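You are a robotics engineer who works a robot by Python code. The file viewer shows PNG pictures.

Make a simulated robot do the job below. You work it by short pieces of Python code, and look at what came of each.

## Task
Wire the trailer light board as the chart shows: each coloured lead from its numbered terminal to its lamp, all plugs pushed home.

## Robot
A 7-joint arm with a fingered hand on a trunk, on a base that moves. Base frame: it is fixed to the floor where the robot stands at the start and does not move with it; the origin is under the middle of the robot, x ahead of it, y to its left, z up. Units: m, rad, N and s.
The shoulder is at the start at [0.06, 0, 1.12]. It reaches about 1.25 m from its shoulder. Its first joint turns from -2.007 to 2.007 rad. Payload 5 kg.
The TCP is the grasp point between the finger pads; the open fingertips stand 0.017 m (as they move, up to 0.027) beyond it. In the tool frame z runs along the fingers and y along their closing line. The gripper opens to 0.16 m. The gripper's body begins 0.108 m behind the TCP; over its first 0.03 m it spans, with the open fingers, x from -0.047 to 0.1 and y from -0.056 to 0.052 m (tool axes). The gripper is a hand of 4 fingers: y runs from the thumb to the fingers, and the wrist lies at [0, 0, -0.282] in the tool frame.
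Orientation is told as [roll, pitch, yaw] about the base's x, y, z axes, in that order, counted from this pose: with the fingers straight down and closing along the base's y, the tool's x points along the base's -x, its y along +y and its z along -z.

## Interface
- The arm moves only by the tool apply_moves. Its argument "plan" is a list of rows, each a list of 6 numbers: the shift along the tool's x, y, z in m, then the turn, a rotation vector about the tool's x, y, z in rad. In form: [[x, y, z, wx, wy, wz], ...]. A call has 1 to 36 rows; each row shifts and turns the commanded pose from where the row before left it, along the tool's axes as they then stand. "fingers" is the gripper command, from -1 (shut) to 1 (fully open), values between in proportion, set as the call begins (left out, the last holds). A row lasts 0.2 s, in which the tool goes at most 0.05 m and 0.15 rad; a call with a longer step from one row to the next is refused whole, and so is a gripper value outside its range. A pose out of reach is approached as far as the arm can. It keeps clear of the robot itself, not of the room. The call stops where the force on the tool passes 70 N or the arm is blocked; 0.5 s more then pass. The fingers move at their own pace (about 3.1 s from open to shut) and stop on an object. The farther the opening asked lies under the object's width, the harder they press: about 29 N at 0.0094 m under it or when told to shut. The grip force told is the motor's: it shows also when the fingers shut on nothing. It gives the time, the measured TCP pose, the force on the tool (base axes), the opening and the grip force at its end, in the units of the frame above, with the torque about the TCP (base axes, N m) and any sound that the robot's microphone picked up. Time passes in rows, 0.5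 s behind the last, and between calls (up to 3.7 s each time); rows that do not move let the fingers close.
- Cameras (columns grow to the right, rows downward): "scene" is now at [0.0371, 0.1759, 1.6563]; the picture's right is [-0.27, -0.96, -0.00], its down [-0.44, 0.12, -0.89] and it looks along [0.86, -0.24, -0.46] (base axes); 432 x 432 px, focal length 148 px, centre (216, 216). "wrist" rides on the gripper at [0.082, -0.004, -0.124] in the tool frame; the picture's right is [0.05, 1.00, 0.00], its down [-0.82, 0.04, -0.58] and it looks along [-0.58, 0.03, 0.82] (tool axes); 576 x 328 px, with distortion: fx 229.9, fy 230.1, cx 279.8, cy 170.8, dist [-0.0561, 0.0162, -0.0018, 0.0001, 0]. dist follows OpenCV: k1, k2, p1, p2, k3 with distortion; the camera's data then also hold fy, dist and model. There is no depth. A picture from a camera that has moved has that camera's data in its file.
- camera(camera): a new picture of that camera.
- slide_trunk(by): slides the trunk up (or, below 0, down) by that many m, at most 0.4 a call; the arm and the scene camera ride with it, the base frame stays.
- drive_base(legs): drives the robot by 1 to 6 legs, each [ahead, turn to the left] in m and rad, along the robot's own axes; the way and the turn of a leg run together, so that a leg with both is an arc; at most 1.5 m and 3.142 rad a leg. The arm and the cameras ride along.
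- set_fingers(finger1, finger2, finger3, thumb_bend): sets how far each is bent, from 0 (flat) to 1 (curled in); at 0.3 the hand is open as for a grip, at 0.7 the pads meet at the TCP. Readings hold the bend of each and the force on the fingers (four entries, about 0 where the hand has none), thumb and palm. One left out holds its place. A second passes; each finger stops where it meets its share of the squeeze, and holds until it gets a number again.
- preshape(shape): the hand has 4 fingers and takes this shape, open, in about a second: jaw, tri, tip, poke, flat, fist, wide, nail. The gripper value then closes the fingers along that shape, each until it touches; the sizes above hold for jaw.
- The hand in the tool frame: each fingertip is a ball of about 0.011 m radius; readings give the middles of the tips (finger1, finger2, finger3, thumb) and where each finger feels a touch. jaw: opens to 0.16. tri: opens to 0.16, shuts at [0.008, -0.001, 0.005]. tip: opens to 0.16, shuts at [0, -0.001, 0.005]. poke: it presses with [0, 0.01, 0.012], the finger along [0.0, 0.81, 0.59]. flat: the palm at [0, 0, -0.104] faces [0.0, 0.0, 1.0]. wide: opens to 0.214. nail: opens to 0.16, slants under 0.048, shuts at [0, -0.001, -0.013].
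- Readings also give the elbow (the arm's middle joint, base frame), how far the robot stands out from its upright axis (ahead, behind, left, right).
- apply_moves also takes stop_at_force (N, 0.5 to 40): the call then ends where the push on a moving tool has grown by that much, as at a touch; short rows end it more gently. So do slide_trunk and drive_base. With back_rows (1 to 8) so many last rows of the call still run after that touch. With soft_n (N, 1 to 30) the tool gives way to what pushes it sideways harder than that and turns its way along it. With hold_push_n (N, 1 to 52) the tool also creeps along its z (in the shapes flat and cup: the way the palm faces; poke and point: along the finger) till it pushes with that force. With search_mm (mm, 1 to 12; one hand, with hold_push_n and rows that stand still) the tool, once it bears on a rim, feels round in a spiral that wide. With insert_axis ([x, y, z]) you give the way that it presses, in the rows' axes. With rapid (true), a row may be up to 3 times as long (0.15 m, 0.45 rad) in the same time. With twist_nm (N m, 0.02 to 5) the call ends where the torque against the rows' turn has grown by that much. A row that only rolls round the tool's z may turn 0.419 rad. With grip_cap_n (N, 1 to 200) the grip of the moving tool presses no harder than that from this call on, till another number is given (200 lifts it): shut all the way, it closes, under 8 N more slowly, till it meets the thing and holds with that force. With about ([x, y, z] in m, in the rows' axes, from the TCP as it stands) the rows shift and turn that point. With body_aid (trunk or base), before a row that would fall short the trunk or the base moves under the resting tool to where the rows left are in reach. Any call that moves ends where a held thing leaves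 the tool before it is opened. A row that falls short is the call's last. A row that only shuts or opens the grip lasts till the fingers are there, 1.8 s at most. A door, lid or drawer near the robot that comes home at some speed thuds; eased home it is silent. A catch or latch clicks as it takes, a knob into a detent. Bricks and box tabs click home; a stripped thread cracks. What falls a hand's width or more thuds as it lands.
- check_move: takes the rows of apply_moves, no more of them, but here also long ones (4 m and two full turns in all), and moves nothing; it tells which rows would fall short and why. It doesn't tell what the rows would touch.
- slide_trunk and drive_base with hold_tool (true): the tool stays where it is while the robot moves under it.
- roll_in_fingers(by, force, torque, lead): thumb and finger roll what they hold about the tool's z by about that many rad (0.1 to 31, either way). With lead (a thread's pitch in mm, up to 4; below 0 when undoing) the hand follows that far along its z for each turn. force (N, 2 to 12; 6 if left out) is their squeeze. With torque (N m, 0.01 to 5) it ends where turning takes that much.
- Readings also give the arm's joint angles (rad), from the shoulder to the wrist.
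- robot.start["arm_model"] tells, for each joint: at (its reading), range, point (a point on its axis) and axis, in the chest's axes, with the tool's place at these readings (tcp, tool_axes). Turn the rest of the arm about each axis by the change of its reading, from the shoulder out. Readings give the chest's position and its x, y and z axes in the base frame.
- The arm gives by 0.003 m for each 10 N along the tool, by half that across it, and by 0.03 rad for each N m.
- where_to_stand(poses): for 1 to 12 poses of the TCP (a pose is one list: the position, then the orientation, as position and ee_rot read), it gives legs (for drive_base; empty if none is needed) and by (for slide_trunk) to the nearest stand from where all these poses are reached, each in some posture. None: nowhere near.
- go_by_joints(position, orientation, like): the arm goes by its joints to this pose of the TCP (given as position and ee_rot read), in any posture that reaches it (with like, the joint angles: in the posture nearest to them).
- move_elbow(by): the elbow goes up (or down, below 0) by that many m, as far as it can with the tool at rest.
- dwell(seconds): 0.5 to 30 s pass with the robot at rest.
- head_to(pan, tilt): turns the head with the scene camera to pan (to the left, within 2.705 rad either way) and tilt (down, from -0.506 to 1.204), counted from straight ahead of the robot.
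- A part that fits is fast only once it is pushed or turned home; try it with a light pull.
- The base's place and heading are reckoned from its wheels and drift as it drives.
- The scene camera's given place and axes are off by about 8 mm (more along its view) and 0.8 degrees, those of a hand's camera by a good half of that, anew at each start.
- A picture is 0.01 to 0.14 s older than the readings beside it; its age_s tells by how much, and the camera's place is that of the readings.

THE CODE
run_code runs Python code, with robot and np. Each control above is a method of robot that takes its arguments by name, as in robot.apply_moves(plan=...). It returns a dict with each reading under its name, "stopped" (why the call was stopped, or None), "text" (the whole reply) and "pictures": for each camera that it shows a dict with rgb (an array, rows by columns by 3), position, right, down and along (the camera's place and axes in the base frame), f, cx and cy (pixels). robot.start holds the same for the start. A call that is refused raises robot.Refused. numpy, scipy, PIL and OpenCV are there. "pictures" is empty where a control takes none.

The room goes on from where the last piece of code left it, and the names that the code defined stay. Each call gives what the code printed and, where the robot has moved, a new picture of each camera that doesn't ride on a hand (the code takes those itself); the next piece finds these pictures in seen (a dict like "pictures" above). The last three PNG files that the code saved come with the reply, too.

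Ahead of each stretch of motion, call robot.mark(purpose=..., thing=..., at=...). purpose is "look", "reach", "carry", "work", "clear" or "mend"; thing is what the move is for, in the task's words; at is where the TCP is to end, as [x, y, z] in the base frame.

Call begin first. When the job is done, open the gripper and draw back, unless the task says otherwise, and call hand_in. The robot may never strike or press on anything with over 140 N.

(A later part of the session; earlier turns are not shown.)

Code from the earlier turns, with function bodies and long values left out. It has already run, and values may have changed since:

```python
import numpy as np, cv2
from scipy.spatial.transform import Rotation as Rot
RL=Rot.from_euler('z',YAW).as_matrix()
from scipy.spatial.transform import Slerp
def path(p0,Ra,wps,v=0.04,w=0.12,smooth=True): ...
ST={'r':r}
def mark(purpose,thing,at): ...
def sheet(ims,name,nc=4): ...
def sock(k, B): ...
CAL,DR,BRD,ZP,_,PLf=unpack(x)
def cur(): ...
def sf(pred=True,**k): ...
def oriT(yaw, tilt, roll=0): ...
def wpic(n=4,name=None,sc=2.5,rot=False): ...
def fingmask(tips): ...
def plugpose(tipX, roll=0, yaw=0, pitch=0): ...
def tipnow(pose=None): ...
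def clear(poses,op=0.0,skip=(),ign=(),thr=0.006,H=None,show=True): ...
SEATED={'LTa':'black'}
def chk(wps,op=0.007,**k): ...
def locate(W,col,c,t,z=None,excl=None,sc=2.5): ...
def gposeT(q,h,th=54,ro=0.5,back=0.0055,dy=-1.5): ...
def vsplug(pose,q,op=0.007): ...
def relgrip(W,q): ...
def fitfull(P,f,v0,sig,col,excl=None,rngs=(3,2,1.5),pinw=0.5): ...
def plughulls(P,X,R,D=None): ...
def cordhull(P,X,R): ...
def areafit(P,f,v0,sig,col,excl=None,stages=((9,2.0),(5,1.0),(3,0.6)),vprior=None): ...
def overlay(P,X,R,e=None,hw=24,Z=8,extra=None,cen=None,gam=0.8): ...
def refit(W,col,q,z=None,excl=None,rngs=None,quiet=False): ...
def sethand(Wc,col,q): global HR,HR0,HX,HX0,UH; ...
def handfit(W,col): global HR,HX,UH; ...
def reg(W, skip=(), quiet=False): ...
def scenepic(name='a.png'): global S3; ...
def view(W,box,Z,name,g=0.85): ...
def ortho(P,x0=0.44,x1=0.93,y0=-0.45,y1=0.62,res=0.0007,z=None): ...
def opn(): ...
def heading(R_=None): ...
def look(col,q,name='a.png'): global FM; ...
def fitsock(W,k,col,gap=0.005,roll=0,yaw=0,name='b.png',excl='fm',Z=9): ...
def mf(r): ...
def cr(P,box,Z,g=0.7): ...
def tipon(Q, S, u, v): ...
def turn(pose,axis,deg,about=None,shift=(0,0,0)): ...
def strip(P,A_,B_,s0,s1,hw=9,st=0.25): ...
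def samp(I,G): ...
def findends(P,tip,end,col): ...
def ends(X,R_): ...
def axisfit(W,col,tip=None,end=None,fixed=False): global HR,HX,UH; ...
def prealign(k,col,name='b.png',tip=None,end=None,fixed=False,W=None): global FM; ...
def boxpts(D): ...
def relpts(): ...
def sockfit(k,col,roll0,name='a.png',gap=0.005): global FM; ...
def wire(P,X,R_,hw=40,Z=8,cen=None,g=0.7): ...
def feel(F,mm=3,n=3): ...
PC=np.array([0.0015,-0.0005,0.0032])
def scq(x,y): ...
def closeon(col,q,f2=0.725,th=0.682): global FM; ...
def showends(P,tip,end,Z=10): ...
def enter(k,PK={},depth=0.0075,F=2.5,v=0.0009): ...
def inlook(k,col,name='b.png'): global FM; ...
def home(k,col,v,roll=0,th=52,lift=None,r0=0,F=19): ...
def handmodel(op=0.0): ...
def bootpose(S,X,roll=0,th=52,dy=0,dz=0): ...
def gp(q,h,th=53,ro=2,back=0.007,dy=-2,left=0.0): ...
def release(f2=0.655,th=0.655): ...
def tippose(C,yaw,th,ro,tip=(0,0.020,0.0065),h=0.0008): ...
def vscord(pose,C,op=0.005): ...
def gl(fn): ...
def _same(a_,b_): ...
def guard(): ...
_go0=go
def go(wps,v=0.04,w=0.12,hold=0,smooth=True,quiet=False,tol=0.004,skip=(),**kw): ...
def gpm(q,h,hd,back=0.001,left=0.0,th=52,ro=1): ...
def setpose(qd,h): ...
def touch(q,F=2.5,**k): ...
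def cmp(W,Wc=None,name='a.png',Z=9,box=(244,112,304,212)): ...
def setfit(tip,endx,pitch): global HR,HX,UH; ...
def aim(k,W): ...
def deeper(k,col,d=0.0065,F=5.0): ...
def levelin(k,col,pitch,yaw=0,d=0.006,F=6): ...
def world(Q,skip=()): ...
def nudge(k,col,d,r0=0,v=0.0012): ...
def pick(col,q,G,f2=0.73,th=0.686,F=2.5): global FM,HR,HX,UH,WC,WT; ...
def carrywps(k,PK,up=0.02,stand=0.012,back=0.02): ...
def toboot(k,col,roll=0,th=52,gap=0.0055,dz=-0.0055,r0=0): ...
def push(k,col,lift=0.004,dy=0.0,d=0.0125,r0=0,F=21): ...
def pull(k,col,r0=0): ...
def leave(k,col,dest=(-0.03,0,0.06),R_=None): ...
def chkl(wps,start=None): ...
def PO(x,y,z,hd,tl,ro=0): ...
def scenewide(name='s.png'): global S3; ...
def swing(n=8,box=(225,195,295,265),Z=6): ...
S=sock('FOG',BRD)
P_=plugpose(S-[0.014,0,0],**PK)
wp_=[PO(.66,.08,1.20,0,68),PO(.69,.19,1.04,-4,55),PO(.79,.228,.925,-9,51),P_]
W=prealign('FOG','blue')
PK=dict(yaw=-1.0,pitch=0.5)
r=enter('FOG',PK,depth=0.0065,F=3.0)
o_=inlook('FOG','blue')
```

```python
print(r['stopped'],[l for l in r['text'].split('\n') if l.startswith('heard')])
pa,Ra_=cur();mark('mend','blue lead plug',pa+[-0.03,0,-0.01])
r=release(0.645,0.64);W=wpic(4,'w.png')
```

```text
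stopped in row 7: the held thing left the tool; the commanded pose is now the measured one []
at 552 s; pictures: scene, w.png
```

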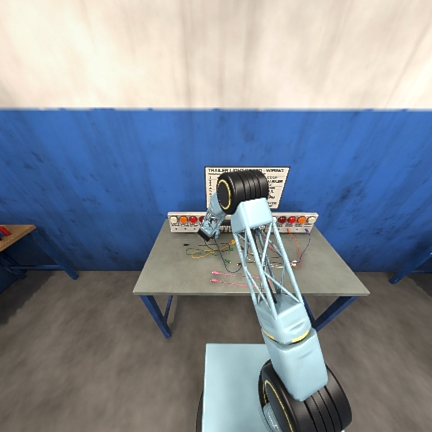

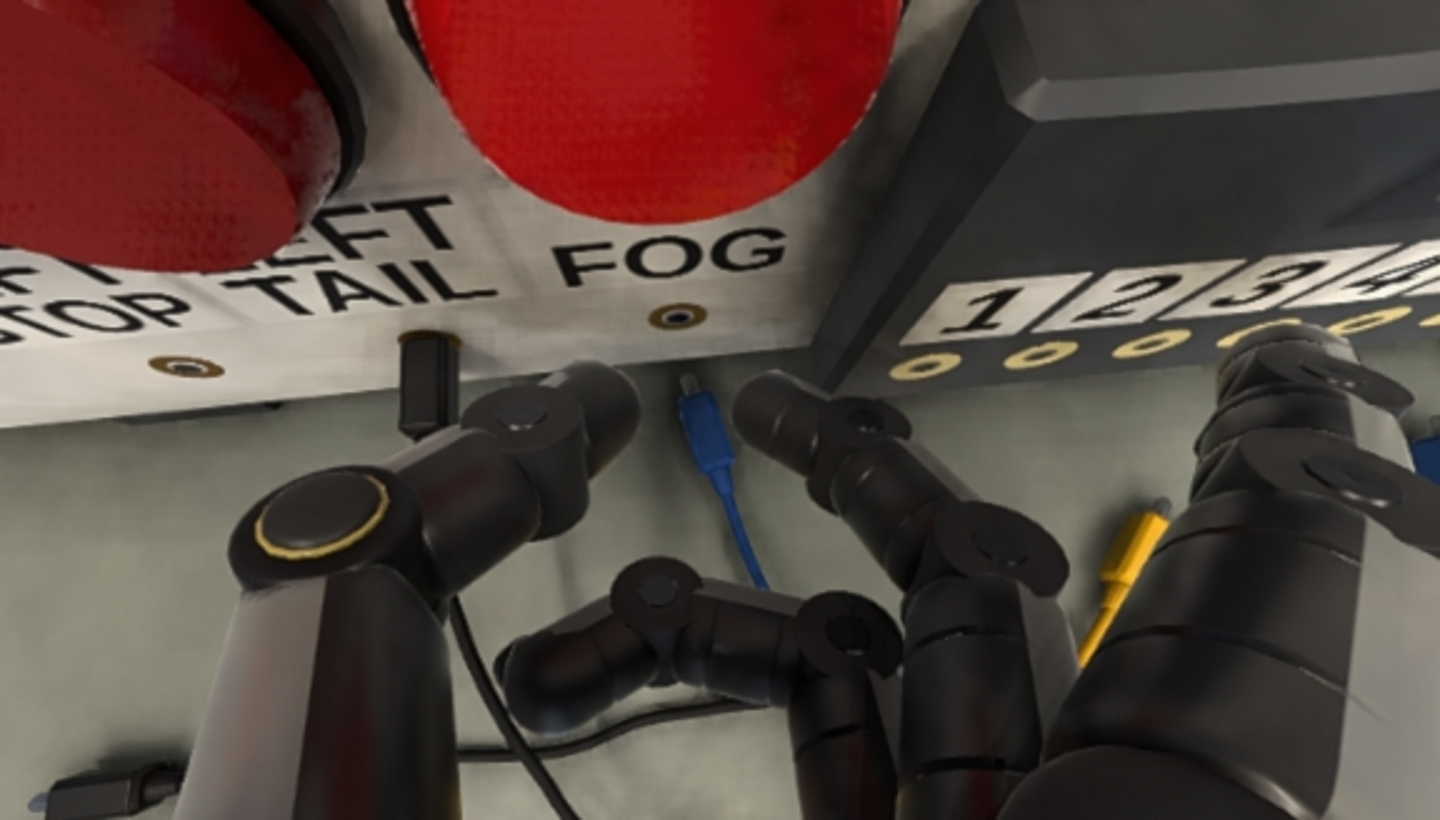

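```python
FM=fingmask(ST['r']['fingertips']);q,im=locate(W,'blue',(706,432),(688,375),excl=FM);sheet([im],'a.png')
for d_ in(-4,-8,-12,-16,-20,-24):
  for t_,r_ in((55,2),):
    P_=gp(q,0.0,th=t_,ro=r_,dy=d_,back=0.008);print(d_,t_,r_,end=' ');clear([P_],0.007,thr=0.012)
```

```text
blue [0.8877 0.2224] 11.5 rms 0.1 dil 0.27
-4 55 2 clearance mm {'f1/board': (1.3, 0), 'f1/box': (-20.7, 0), 'f2/table': (0.7, 0), 'f2/box': (2.0, 0), 'f3/table': (3.1, 0), 'th/table': (0.4, 0)}
-8 55 2 clearance mm {'f1/board': (10.3, 0), 'f1/box': (-11.7, 0), 'f2/table': (0.7, 0), 'f2/box': (4.0, 0), 'f3/table': (3.1, 0), 'th/table': (0.4, 0)}
-12 55 2 clearance mm {'f1/box': (-2.6, 0), 'f2/table': (0.7, 0), 'f2/box': (5.7, 0), 'f3/table': (3.1, 0), 'th/table': (0.4, 0), 'th/plugs': (11.8, 0)}
-16 55 2 clearance mm {'f1/box': (6.5, 0), 'f2/table': (0.7, 0), 'f2/box': (7.5, 0), 'f3/table': (3.1, 0), 'th/table': (0.4, 0), 'th/plugs': (6.7, 0)}
-20 55 2 clearance mm {'f2/table': (0.7, 0), 'f2/box': (9.4, 0), 'f3/table': (3.1, 0), 'th/table': (0.4, 0), 'th/plugs': (1.6, 0)}
-24 55 2 clearance mm {'f2/table': (0.7, 0), 'f2/box': (10.9, 0), 'f3/table': (3.1, 0), 'th/table': (0.4, 0), 'th/plugs': (-3.3, 0)}
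at 552 s; pictures: a.png
```

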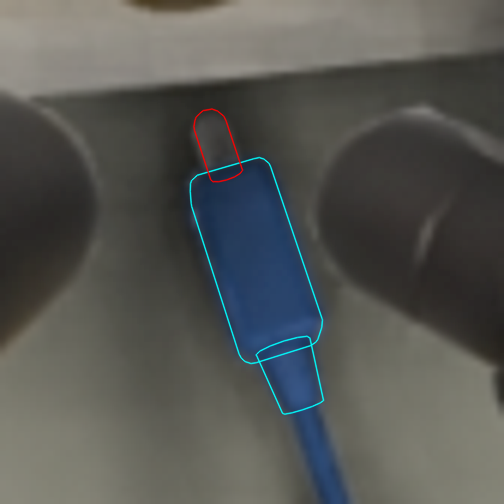

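```python
G=dict(th=55,ro=2,dy=-14.5,back=0.0065)
chk([gp(q,0.02,**G),gp(q,0.0,**G)],op=0.009,v=0.012);print(vsplug(gp(q,0,**G),q,0.009))
go([gp(q,0.022,**G)],v=0.014,quiet=True,grip_cap_n=22)
q,r=pick('blue',q,G)
```

```text
7 rows every row is in reach
clearance mm {'f1/box': (1.6, 3), 'f2/table': (0.6, 6), 'f2/board': (15.1, 3), 'f2/box': (1.7, 3), 'f3/table': (3.1, 6), 'th/table': (0.4, 6), 'th/board': (10.3, 0), 'th/plugs': (6.2, 4)}
{'f2': 6.6, 'th': 5.4}
blue [0.8866 0.222 ] 11.6 rms 0.16 dil 0.67
pinch: ahead, left, above table mm [-5.6  0.1 19.1] hand yaw -14.5
touch 12.2 [0.0, 1.1, 0.0, 0.0, 0.0, 0.1] [-0.4 -0.1  1.3]
t 557.7 p [0.8757 0.2182 0.8559] F [0.7 0.2 1.7] gap 0.1311 grip 4.5 ff [0.1, 4.3, 0.1, 0.1, 4.5, 0.0] q [-0.251, 0.827, 0.161, 1.936, 0.637, -0.679, 1.216] stop None ['mean force: [-0.24, 0.25, 1.59]', 'touch: [-, [-0.0008, 0.009, 0.0037], -, [0.0016, -0.0051, 0.0049]]', 'stops so far: 1, the hardest at 83 N']
   [[0.0302, 0.1258, -0.0167], [-0.0001, 0.0169, 0.0055], [-0.0295, -0.0262, -0.0535], [0.0003, -0.0149, 0.0044]] [0.0, 0.67, 1.0, 0.68]
pinch: ahead, left, above table mm [-5.5  3.3 11.8] hand yaw -9.0
blue [0.8889 0.2181] 6.2 rms 0.1 dil 0.73
ends [271.5 132.3] [281.1 194.1] len 62.5 slide,side [-1.8  0.2] yaw,pitch [ 0.7 -4.1]
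at 558 s; pictures: scene, a.png
```

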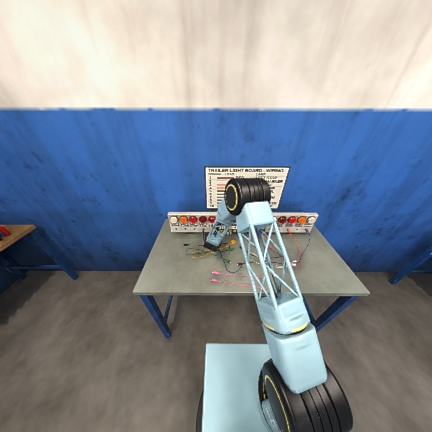

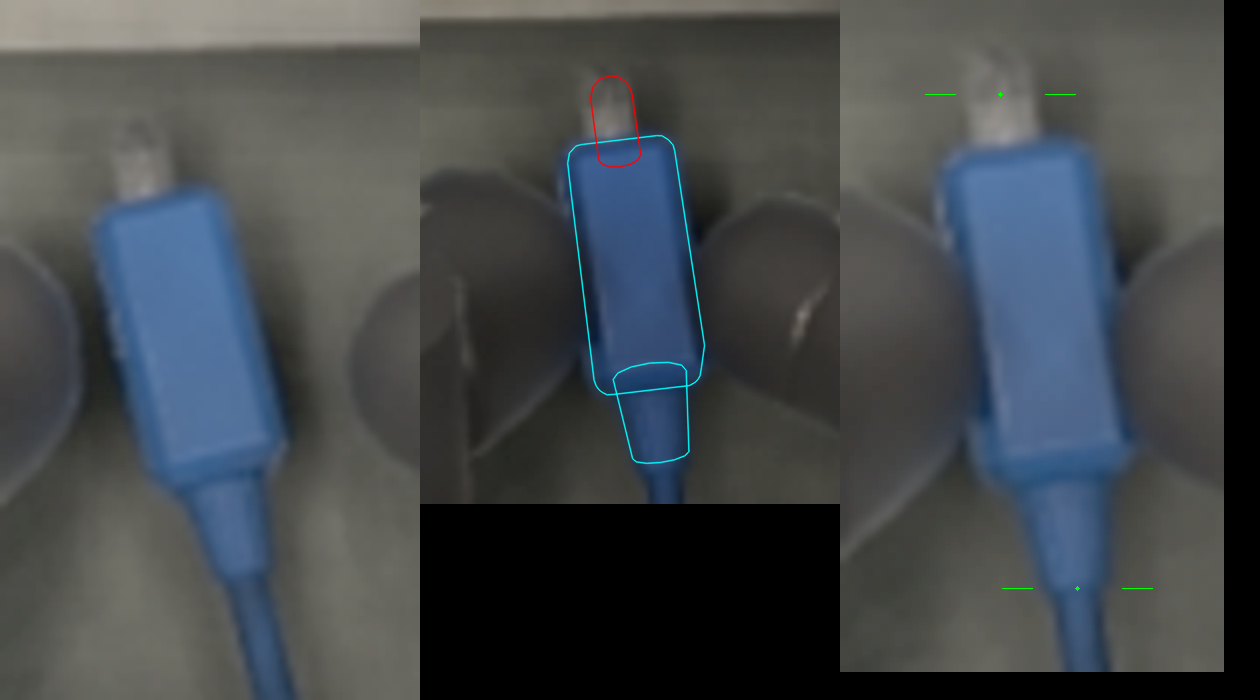

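```python
r=sf(finger2=0.73,thumb_bend=0.686);FM=fingmask(r['fingertips']);W=wpic(6);cmp(W)
```

```text
t 558.9 p [0.8753 0.2186 0.8559] F [0.5 1.1 1.7] gap 0.1314 grip 9.1 ff [0.0, 8.4, 0.0, 0.1, 8.9, 0.0] q [-0.253, 0.827, 0.161, 1.936, 0.637, -0.679, 1.216] stop None ['mean force: [-0.11, -0.22, 1.92]', 'touch: [-, [0.0002, 0.0069, 0.0055], -, [0.0007, -0.0061, 0.0052]]', 'stops so far: 1, the hardest at 83 N']
   [[0.0302, 0.1258, -0.0167], [-0.0001, 0.015, 0.0059], [-0.0295, -0.0262, -0.0535], [0.0001, -0.0156, 0.0034]] [0.0, 0.68, 1.0, 0.68]
at 559 s; pictures: scene, a.png
```

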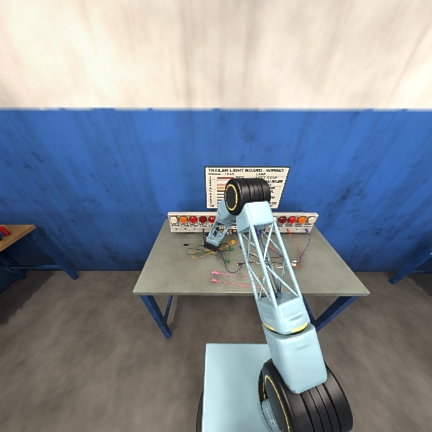

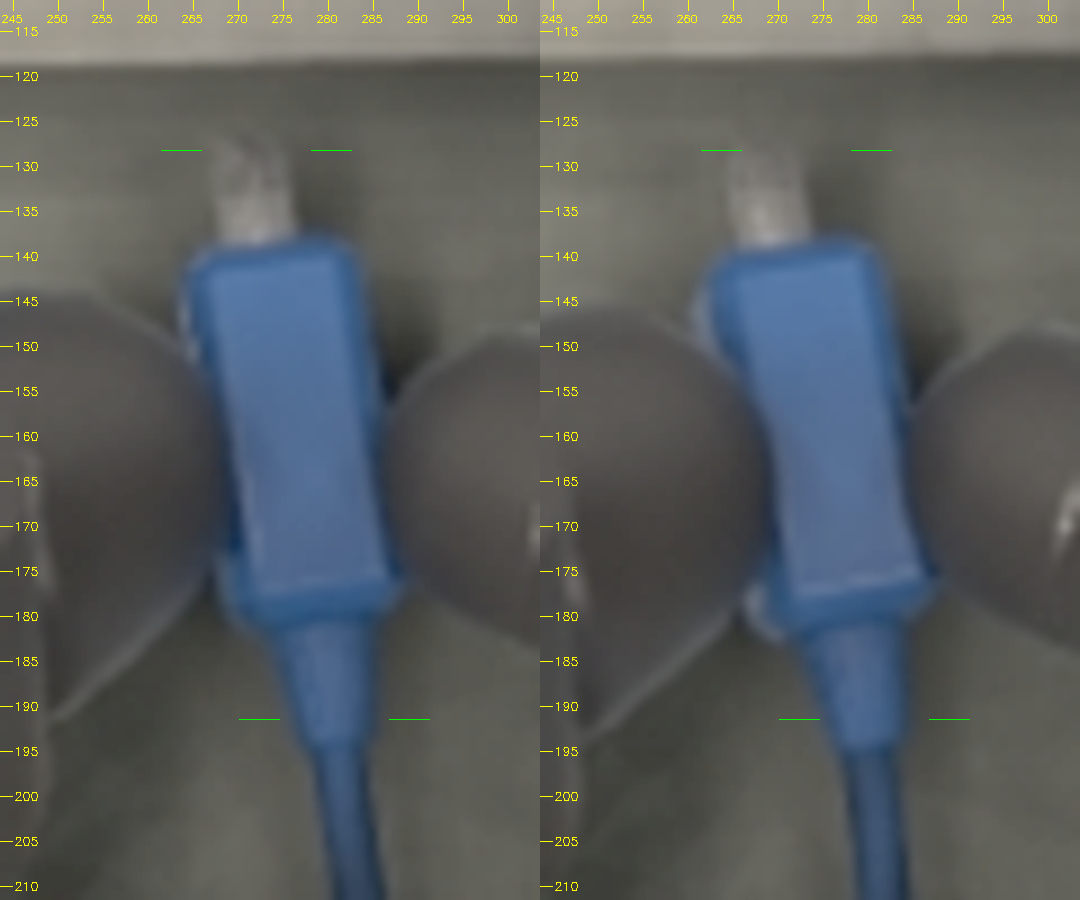

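```python
WC=W;setfit(np.array([268.2,126.6]),280.2,11.5)
PK=dict(pitch=1.0);pa,Ra_=cur();P_=plugpose(S-[0.016,0,0],**PK);sl=Slerp([0,1],Rot.from_matrix([Ra_,P_[1]]))
wp_=[(pa+[-0.006,0,0.003],Ra_),(pa+[-0.018,0.001,0.008],sl(0.15).as_matrix()),(P_[0]+[-0.006,0,-0.018],sl(0.7).as_matrix()),P_]
chk(wp_,op=0,v=0.011,w=0.06);print([tipnow(p_).round(4) for p_ in wp_])
mark('carry','blue lead plug to FOG',plugpose(S+[0.005,0,0],**PK)[0])
r=go(wp_,v=0.011,w=0.06)
W=prealign('FOG','blue');cmp(W)
```

```text
slide,side [-2.3  1.3] yaw 2.9 (array([268.2, 126.6]), array([280.2   , 193.6184]))
8 rows every row is in reach
clearance mm {'f1/box': (4.8, 0), 'f2/table': (1.2, 0), 'f2/box': (10.2, 0), 'f3/table': (3.1, 0), 'th/table': (0.4, 0), 'th/board': (17.2, 0), 'th/plugs': (12.7, 0)}
[array([0.9034, 0.2231, 0.8547]), array([0.8913, 0.2233, 0.8588]), array([0.8875, 0.2294, 0.879 ]), array([0.893 , 0.2279, 0.8952])]
t 561.3 p [0.8595 0.2292 0.9062] F [-0.2  0.5 -0.8] gap 0.1303 grip 8.4 ff [0.0, 8.6, 0.0, 0.0, 8.5, 0.1] q [-0.415, 0.709, 0.021, 1.854, 1.37, -0.449, 0.714] stop None ['touch: [-, [0.0012, 0.0086, 0.0043], -, [0.0015, -0.005, 0.0045]]', "joints allow a turn about the tool's z of: [2.443, -6.283]", 'stops so far: 1, the hardest at 83 N']
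  est [0.8607 0.2289 0.9054] err [-0.0017  0.0004  0.0011] 0.011
ends [267.3 128.5] [281.3 194.5] len 67.5 slide,side [-2.8  1.3] yaw,pitch [4.6 8.8]
reg ['LS', 'FOG', '1', '2', '3'] res 0.12 shift mm [ 0.7 -0.9  0.6]
tip-socket mm [-16.9   0.4  -0.6] yaw,pitch [ 1.4 -1.8] tilt 44.6
at 561 s; pictures: scene, b.png, a.png
```

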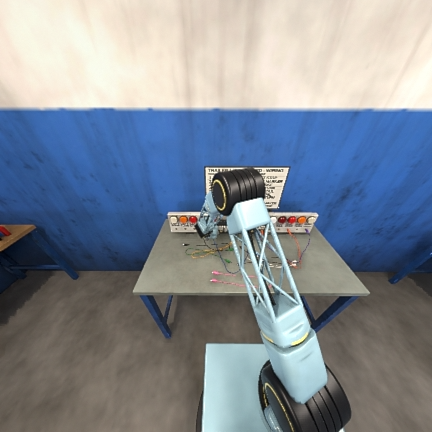

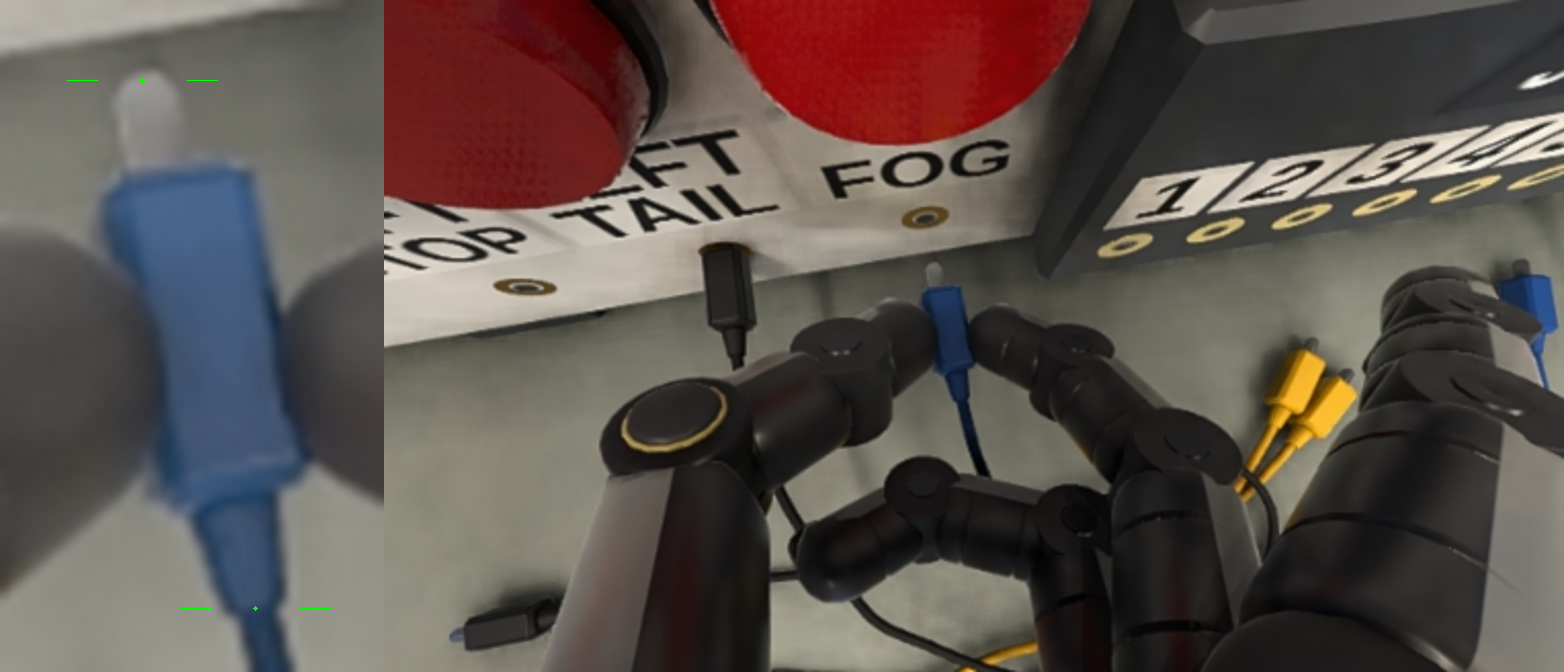

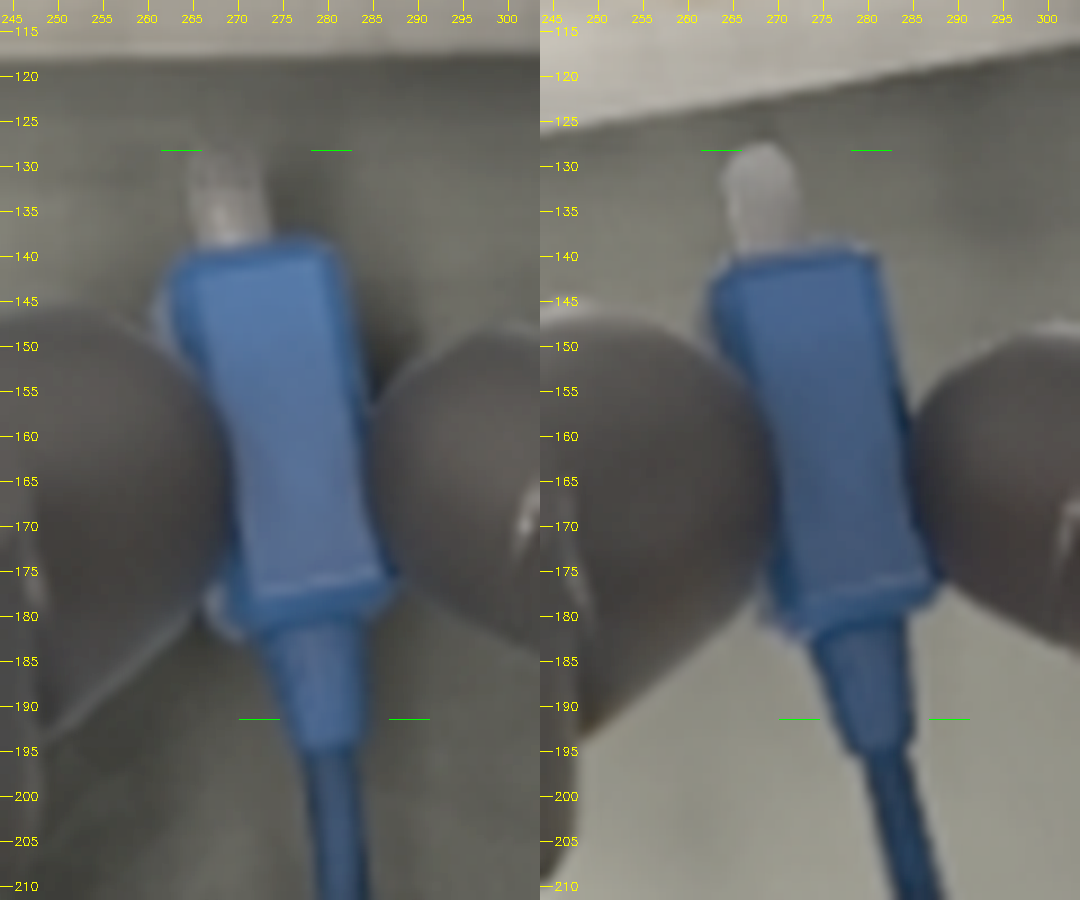

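```python
setfit(np.array([267.7,127.6]),281.3,11);aim('FOG',W)
PK=dict(pitch=1.5,yaw=0.5)
clear([plugpose(S+[x_,0,0],**PK) for x_ in(0,0.0055)],0.0,thr=0.015)
mark('work','blue lead plug into FOG',plugpose(S+[0.005,0,0],**PK)[0])
r=enter('FOG',PK,depth=0.0065,F=3.0)
o_=inlook('FOG','blue');cmp(o_[0])
```

```text
slide,side [-2.9  1.1] yaw 4.2 (array([267.7, 127.6]), array([281.3   , 194.2736]))
reg ['LS', 'FOG', '1', '2', '3'] res 0.12 shift mm [ 0.7 -0.9  0.6]
tip-socket mm [-16.7   0.1   0.4] yaw,pitch [1.  0.3] tilt 44.6
clearance mm {'f1/box': (11.8, 1), 'f2/board': (11.6, 1), 'f2/box': (11.0, 1), 'th/board': (3.0, 1), 'th/lamp': (14.1, 1)}
stopped [-0.1  0.   0.2] [0.0, 8.7, 0.1, 0.0, 8.2, 0.0] tip [ 3.2  0.3 -0.3] ['touch: [-, [0.0005, 0.0098, 0.004], -, [-0.0002, -0.0045, 0.004]]']
FOG gap 7.1 yaw 1.1 pitch 2.9 boot-socket [-43.6  -0.9  -2.2] rigid tip [ 4.4 -0.1 -1. ] boot moved px [0.4 1.1] rings 3
at 565 s; pictures: scene, b.png, a.png
```

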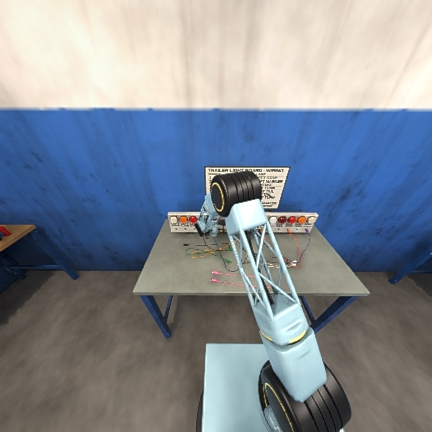

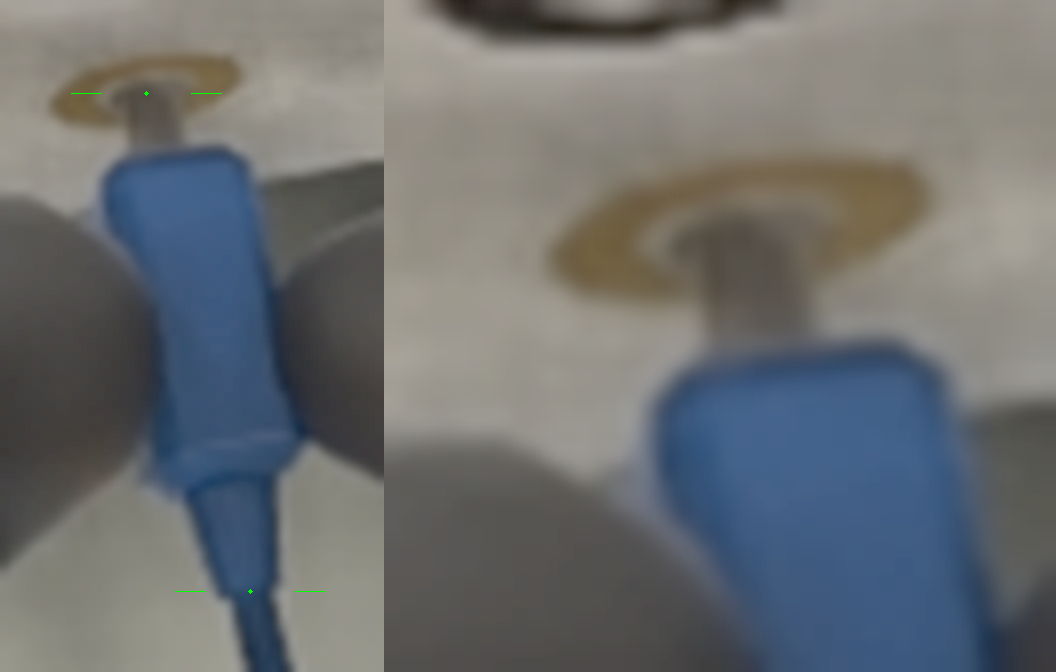

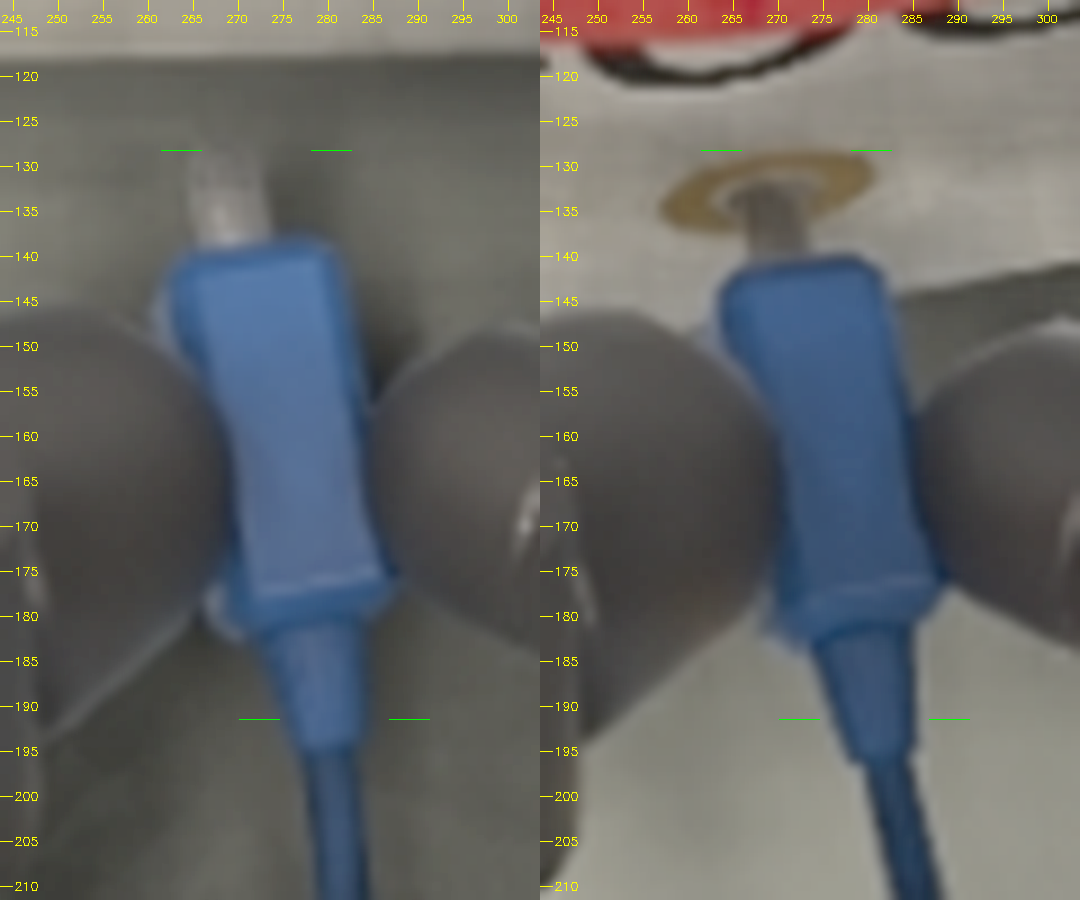

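```python
def bootpose(S,X,roll=0,th=52,dy=0,dz=0,yaw=0):
    R_=oriT(np.degrees(BRD[3])+yaw,th,roll);return S+np.array([X,dy,dz])-R_@PC,R_
def toboot(k,col,roll=0,th=52,gap=0.0055,dz=-0.0055,r0=0,yaw=0,dy=0.0005):
    S_=sock(k,BRD);tt=ST['r']['fingertips'];f2=min(0.66,0.655-(tt[1][1]+0.0052-0.0197)/0.205);tb=min(0.66,0.655-(-tt[3][1]+0.0052-0.0227)/0.2)
    r=release(f2,tb);bp=bootpose(S_,-(gap+0.0345),roll,th,dy=dy,dz=dz,yaw=yaw)
    p0,R_=cur();mid=(p0+(bp[0]-p0)*[0.65,0.5,0.3],Slerp([0,1],Rot.from_matrix([R_,bp[1]]))(0.6).as_matrix())
    r=go([mid,bp],v=0.007,w=0.07,quiet=True,grip_cap_n=26,tol=0.007);print((np.array(r['force'])@RL).round(1),r['finger forces'],round(f2,3),round(tb,3))
    return sockfit(k,col,r0,gap=gap)
r=levelin('FOG','blue',2.0,-0.8,0.0065,6.5)
clear([bootpose(S,x_,0,52,dz=-0.003,yaw=-3.5) for x_ in(-0.04,-0.033)],0.0,thr=0.015)
```

```text
stopped [-3.5  0.6  0.3] [0.1, 7.7, 0.0, 0.0, 8.5, 0.0] ['touch: [-, [-0.0002, 0.0101, 0.0034], -, [0.0002, -0.003, 0.0039]]']
few rings ['LS']
FOG gap 4.4 yaw 2.1 pitch 2.4 boot-socket [-41.   -1.6  -1.7] rigid tip [ 7.7  0.7 -2.1] boot moved px [4.  1.3] rings 1
clearance mm {'f1/box': (5.0, 1), 'f2/box': (14.4, 1), 'th/plugs': (14.2, 1)}
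at 567 s; pictures: scene, b.png, a.png
```

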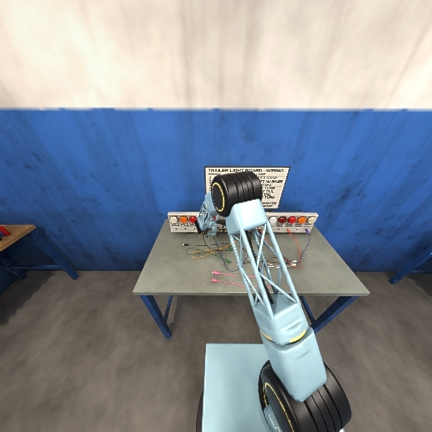

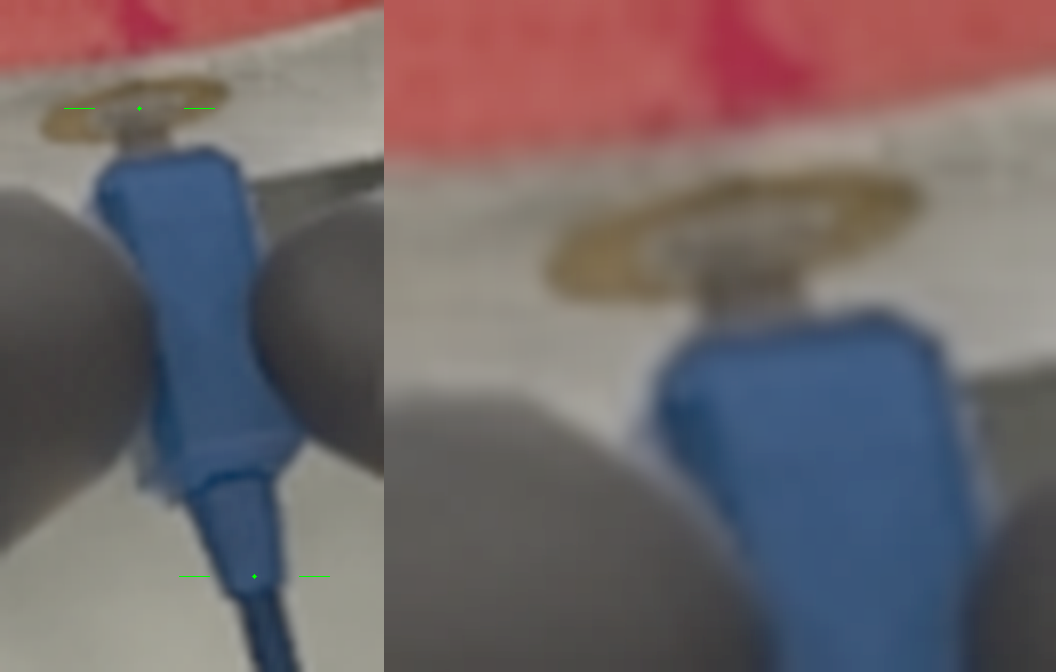

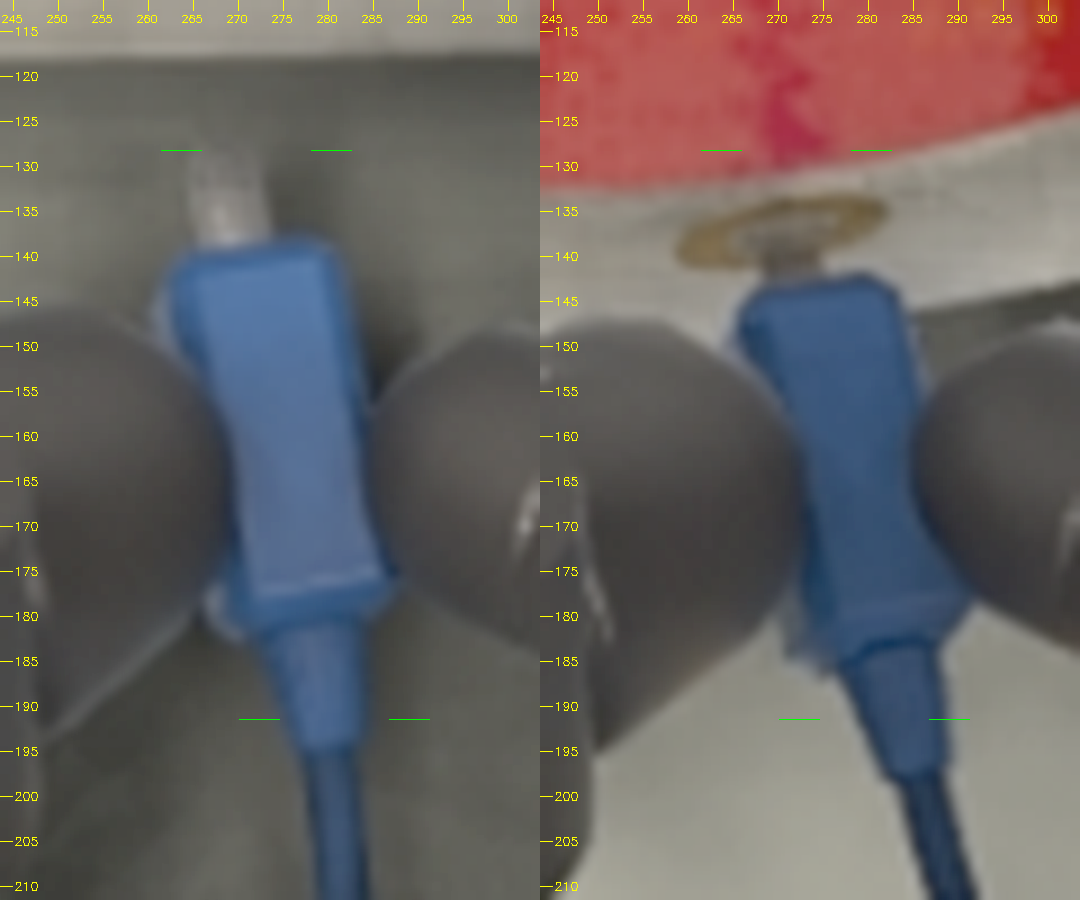

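```python
v=toboot('FOG','blue',roll=0,gap=0.0057,dz=-0.0058,r0=10,yaw=-3.5)
```

```text
[-0.2  0.5 -0.1] [0.1, 0.0, 0.0, 0.1, 0.1, 0.0] 0.647 0.66
FOG gap 7.5 yaw,pitch,roll [ 2.6 -1.9 18.6] side -0.6 rms 0.1 dil -0.17 PC-S [-39.7  -0.3  -6.1] rings 4
at 570 s; pictures: scene, a.png
```

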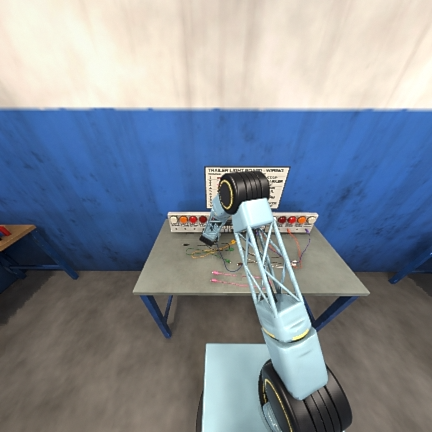

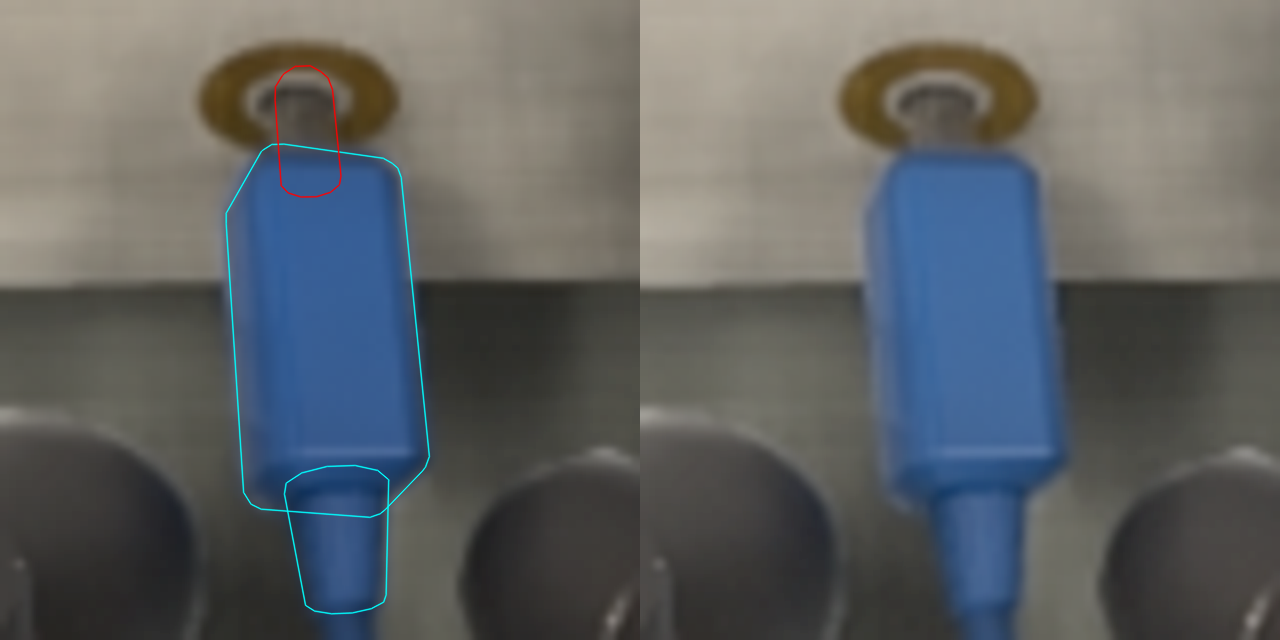

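```python
r=sf(finger2=0.745,thumb_bend=0.70)
mark('work','blue lead plug home in FOG',cur()[0]+[0.007,0,0.003])
r,v,snap=push('FOG','blue',lift=0.004,dy=0.0015,r0=15,d=0.0135)
```

```text
t 571.3 p [0.8627 0.2288 0.8913] F [-2.4  3.1 -0.1] gap 0.1265 grip 8.0 ff [0.1, 6.6, 0.1, 0.2, 9.5, 0.1] q [-0.335, 0.744, 0.091, 1.937, 0.813, -0.56, 1.087] stop None ['mean force: [-1.08, -0.3, -0.11]', 'touch: [-, [0.0026, 0.0058, 0.0038], -, [0.0046, -0.0038, 0.0091]]', 'stops so far: 1, the hardest at 83 N']
   [[0.0302, 0.1258, -0.0167], [-0.0008, 0.0137, 0.0055], [-0.0295, -0.0262, -0.0535], [0.0003, -0.0108, 0.0029]] [0.0, 0.69, 1.0, 0.72]
SNAP [-16.7   3.9  -0.7] [0.0, 11.0, 0.1, 0.0, 16.5, 0.0] False ['touch: [-, [0.0024, 0.0079, 0.005], -, [0.0044, -0.0036, 0.0097]]', 'heard: snap']
FOG gap 1.2 yaw,pitch,roll [ 0.5 -9.2  4.8] side -0.2 rms 0.07 dil 0.13 PC-S [-33.4   3.9  -1.6] rings 4
at 574 s; pictures: scene, a.png
```

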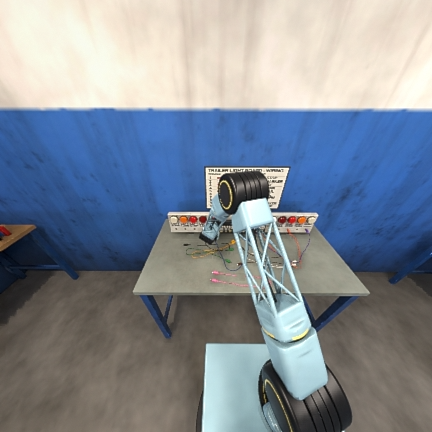

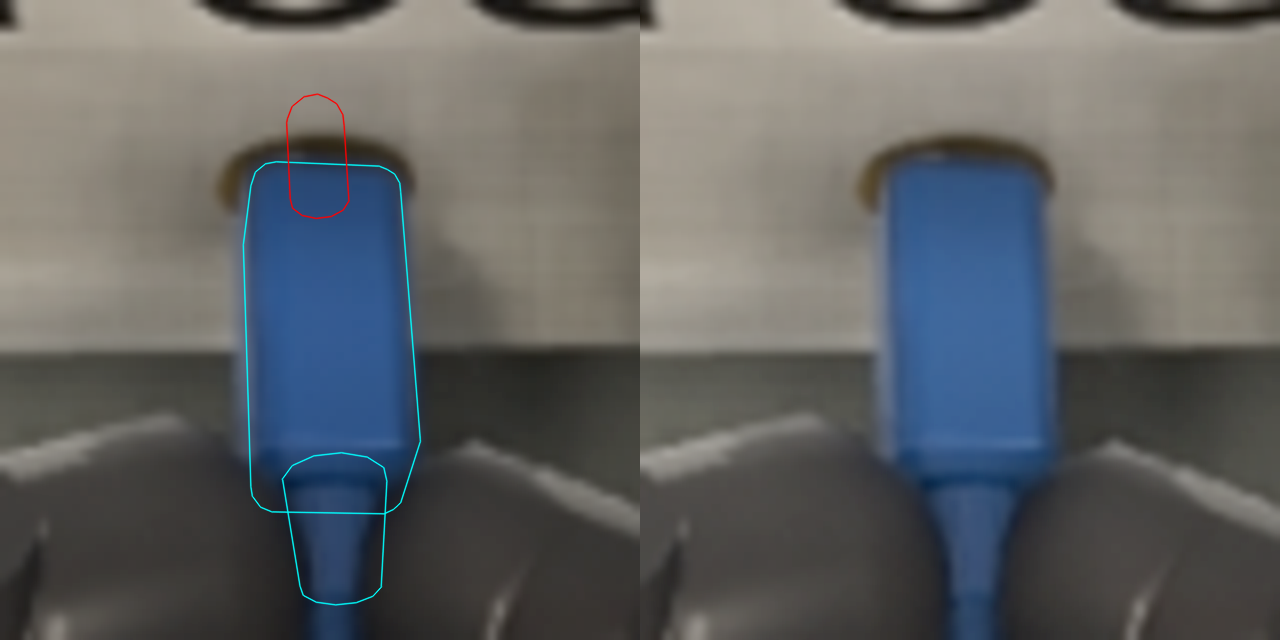

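```python
def pull(k,col,r0=0):
    f_=-(np.array(ST['r']['force'])@RL)[0];p1,R1=cur()
    r=_go0([(p1+[-0.0028-f_*0.00042,0,0],R1)],v=0.003,smooth=False,quiet=True);print('pull',(np.array(r['force'])@RL).round(1),r['finger forces'],[l for l in r['text'].split('\n') if l.startswith('heard')])
    v_=sockfit(k,col,r0,gap=0.0);return r,v_
r,v=pull('FOG','blue',5);SEATED['FOG']='blue'
A_=scq(912,280);print(A_)
q=np.r_[A_,np.radians(-5)]
def leaveto(k,col,wps,thing,at,v=0.035,w=0.11,up=0.012):
    pa,Ra_=cur();mark('clear',col+' lead plug in '+k,pa+[-0.02,0,0.03]);tt=ST['r']['fingertips'];r=release(0.65,0.65)
    go([(pa+[-0.006,0.001,up],Ra_),(pa+[-0.02,0,0.03],Ra_)],v=0.02,tol=0.008,skip=(k,),quiet=True,grip_cap_n=22,smooth=False)
    mark('reach',thing,at);return go(wps,v=v,w=w)
G=dict(th=54.5,ro=2,dy=-6,back=0.007)
P_=gp(q,0.075,**G);P_=(P_[0]+[-0.015,0,0],P_[1]);pa,Ra_=cur()
wp_=[((pa+P_[0])/2*[1,1,0]+[-0.02,0,0.95],P_[1]),P_]
clear(path(pa+[-0.02,0,0.03],Ra_,wp_),0.007,thr=0.02)
leaveto('FOG','blue',wp_,'blue lead second plug',gp(q,0,**G)[0]);W=wpic(4,'w.png');scenepic('s.png')
```

```text
pull [ 0.2  4.6 -0.6] [0.0, 5.7, 0.1, 0.0, 10.3, 0.0] []
FOG gap 1.0 yaw,pitch,roll [ 1.4 -8.6  5.8] side -0.3 rms 0.07 dil 0.11 PC-S [-34.9   2.9  -1.2] rings 4
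[ 0.8387 -0.0485]
clearance mm {'th/plugs': (16.9, 0)}
t 579.5 p [ 0.8103 -0.0491  0.9323] F [-0.5 -0.1  0.5] gap 0.136 grip 0.0 ff [0.0, 0.0, 0.0, 0.0, 0.0, 0.0] q [0.129, 0.578, 0.127, 2.218, 0.274, -0.621, 1.415] stop None ["joints allow a turn about the tool's z of: [3.316, -6.109]", 'stops so far: 1, the hardest at 83 N']
  est [ 0.811  -0.0486  0.9319] err [-0.0016 -0.      0.0002] 0.003
at 579 s; pictures: scene, a.png, w.png, s.png
```

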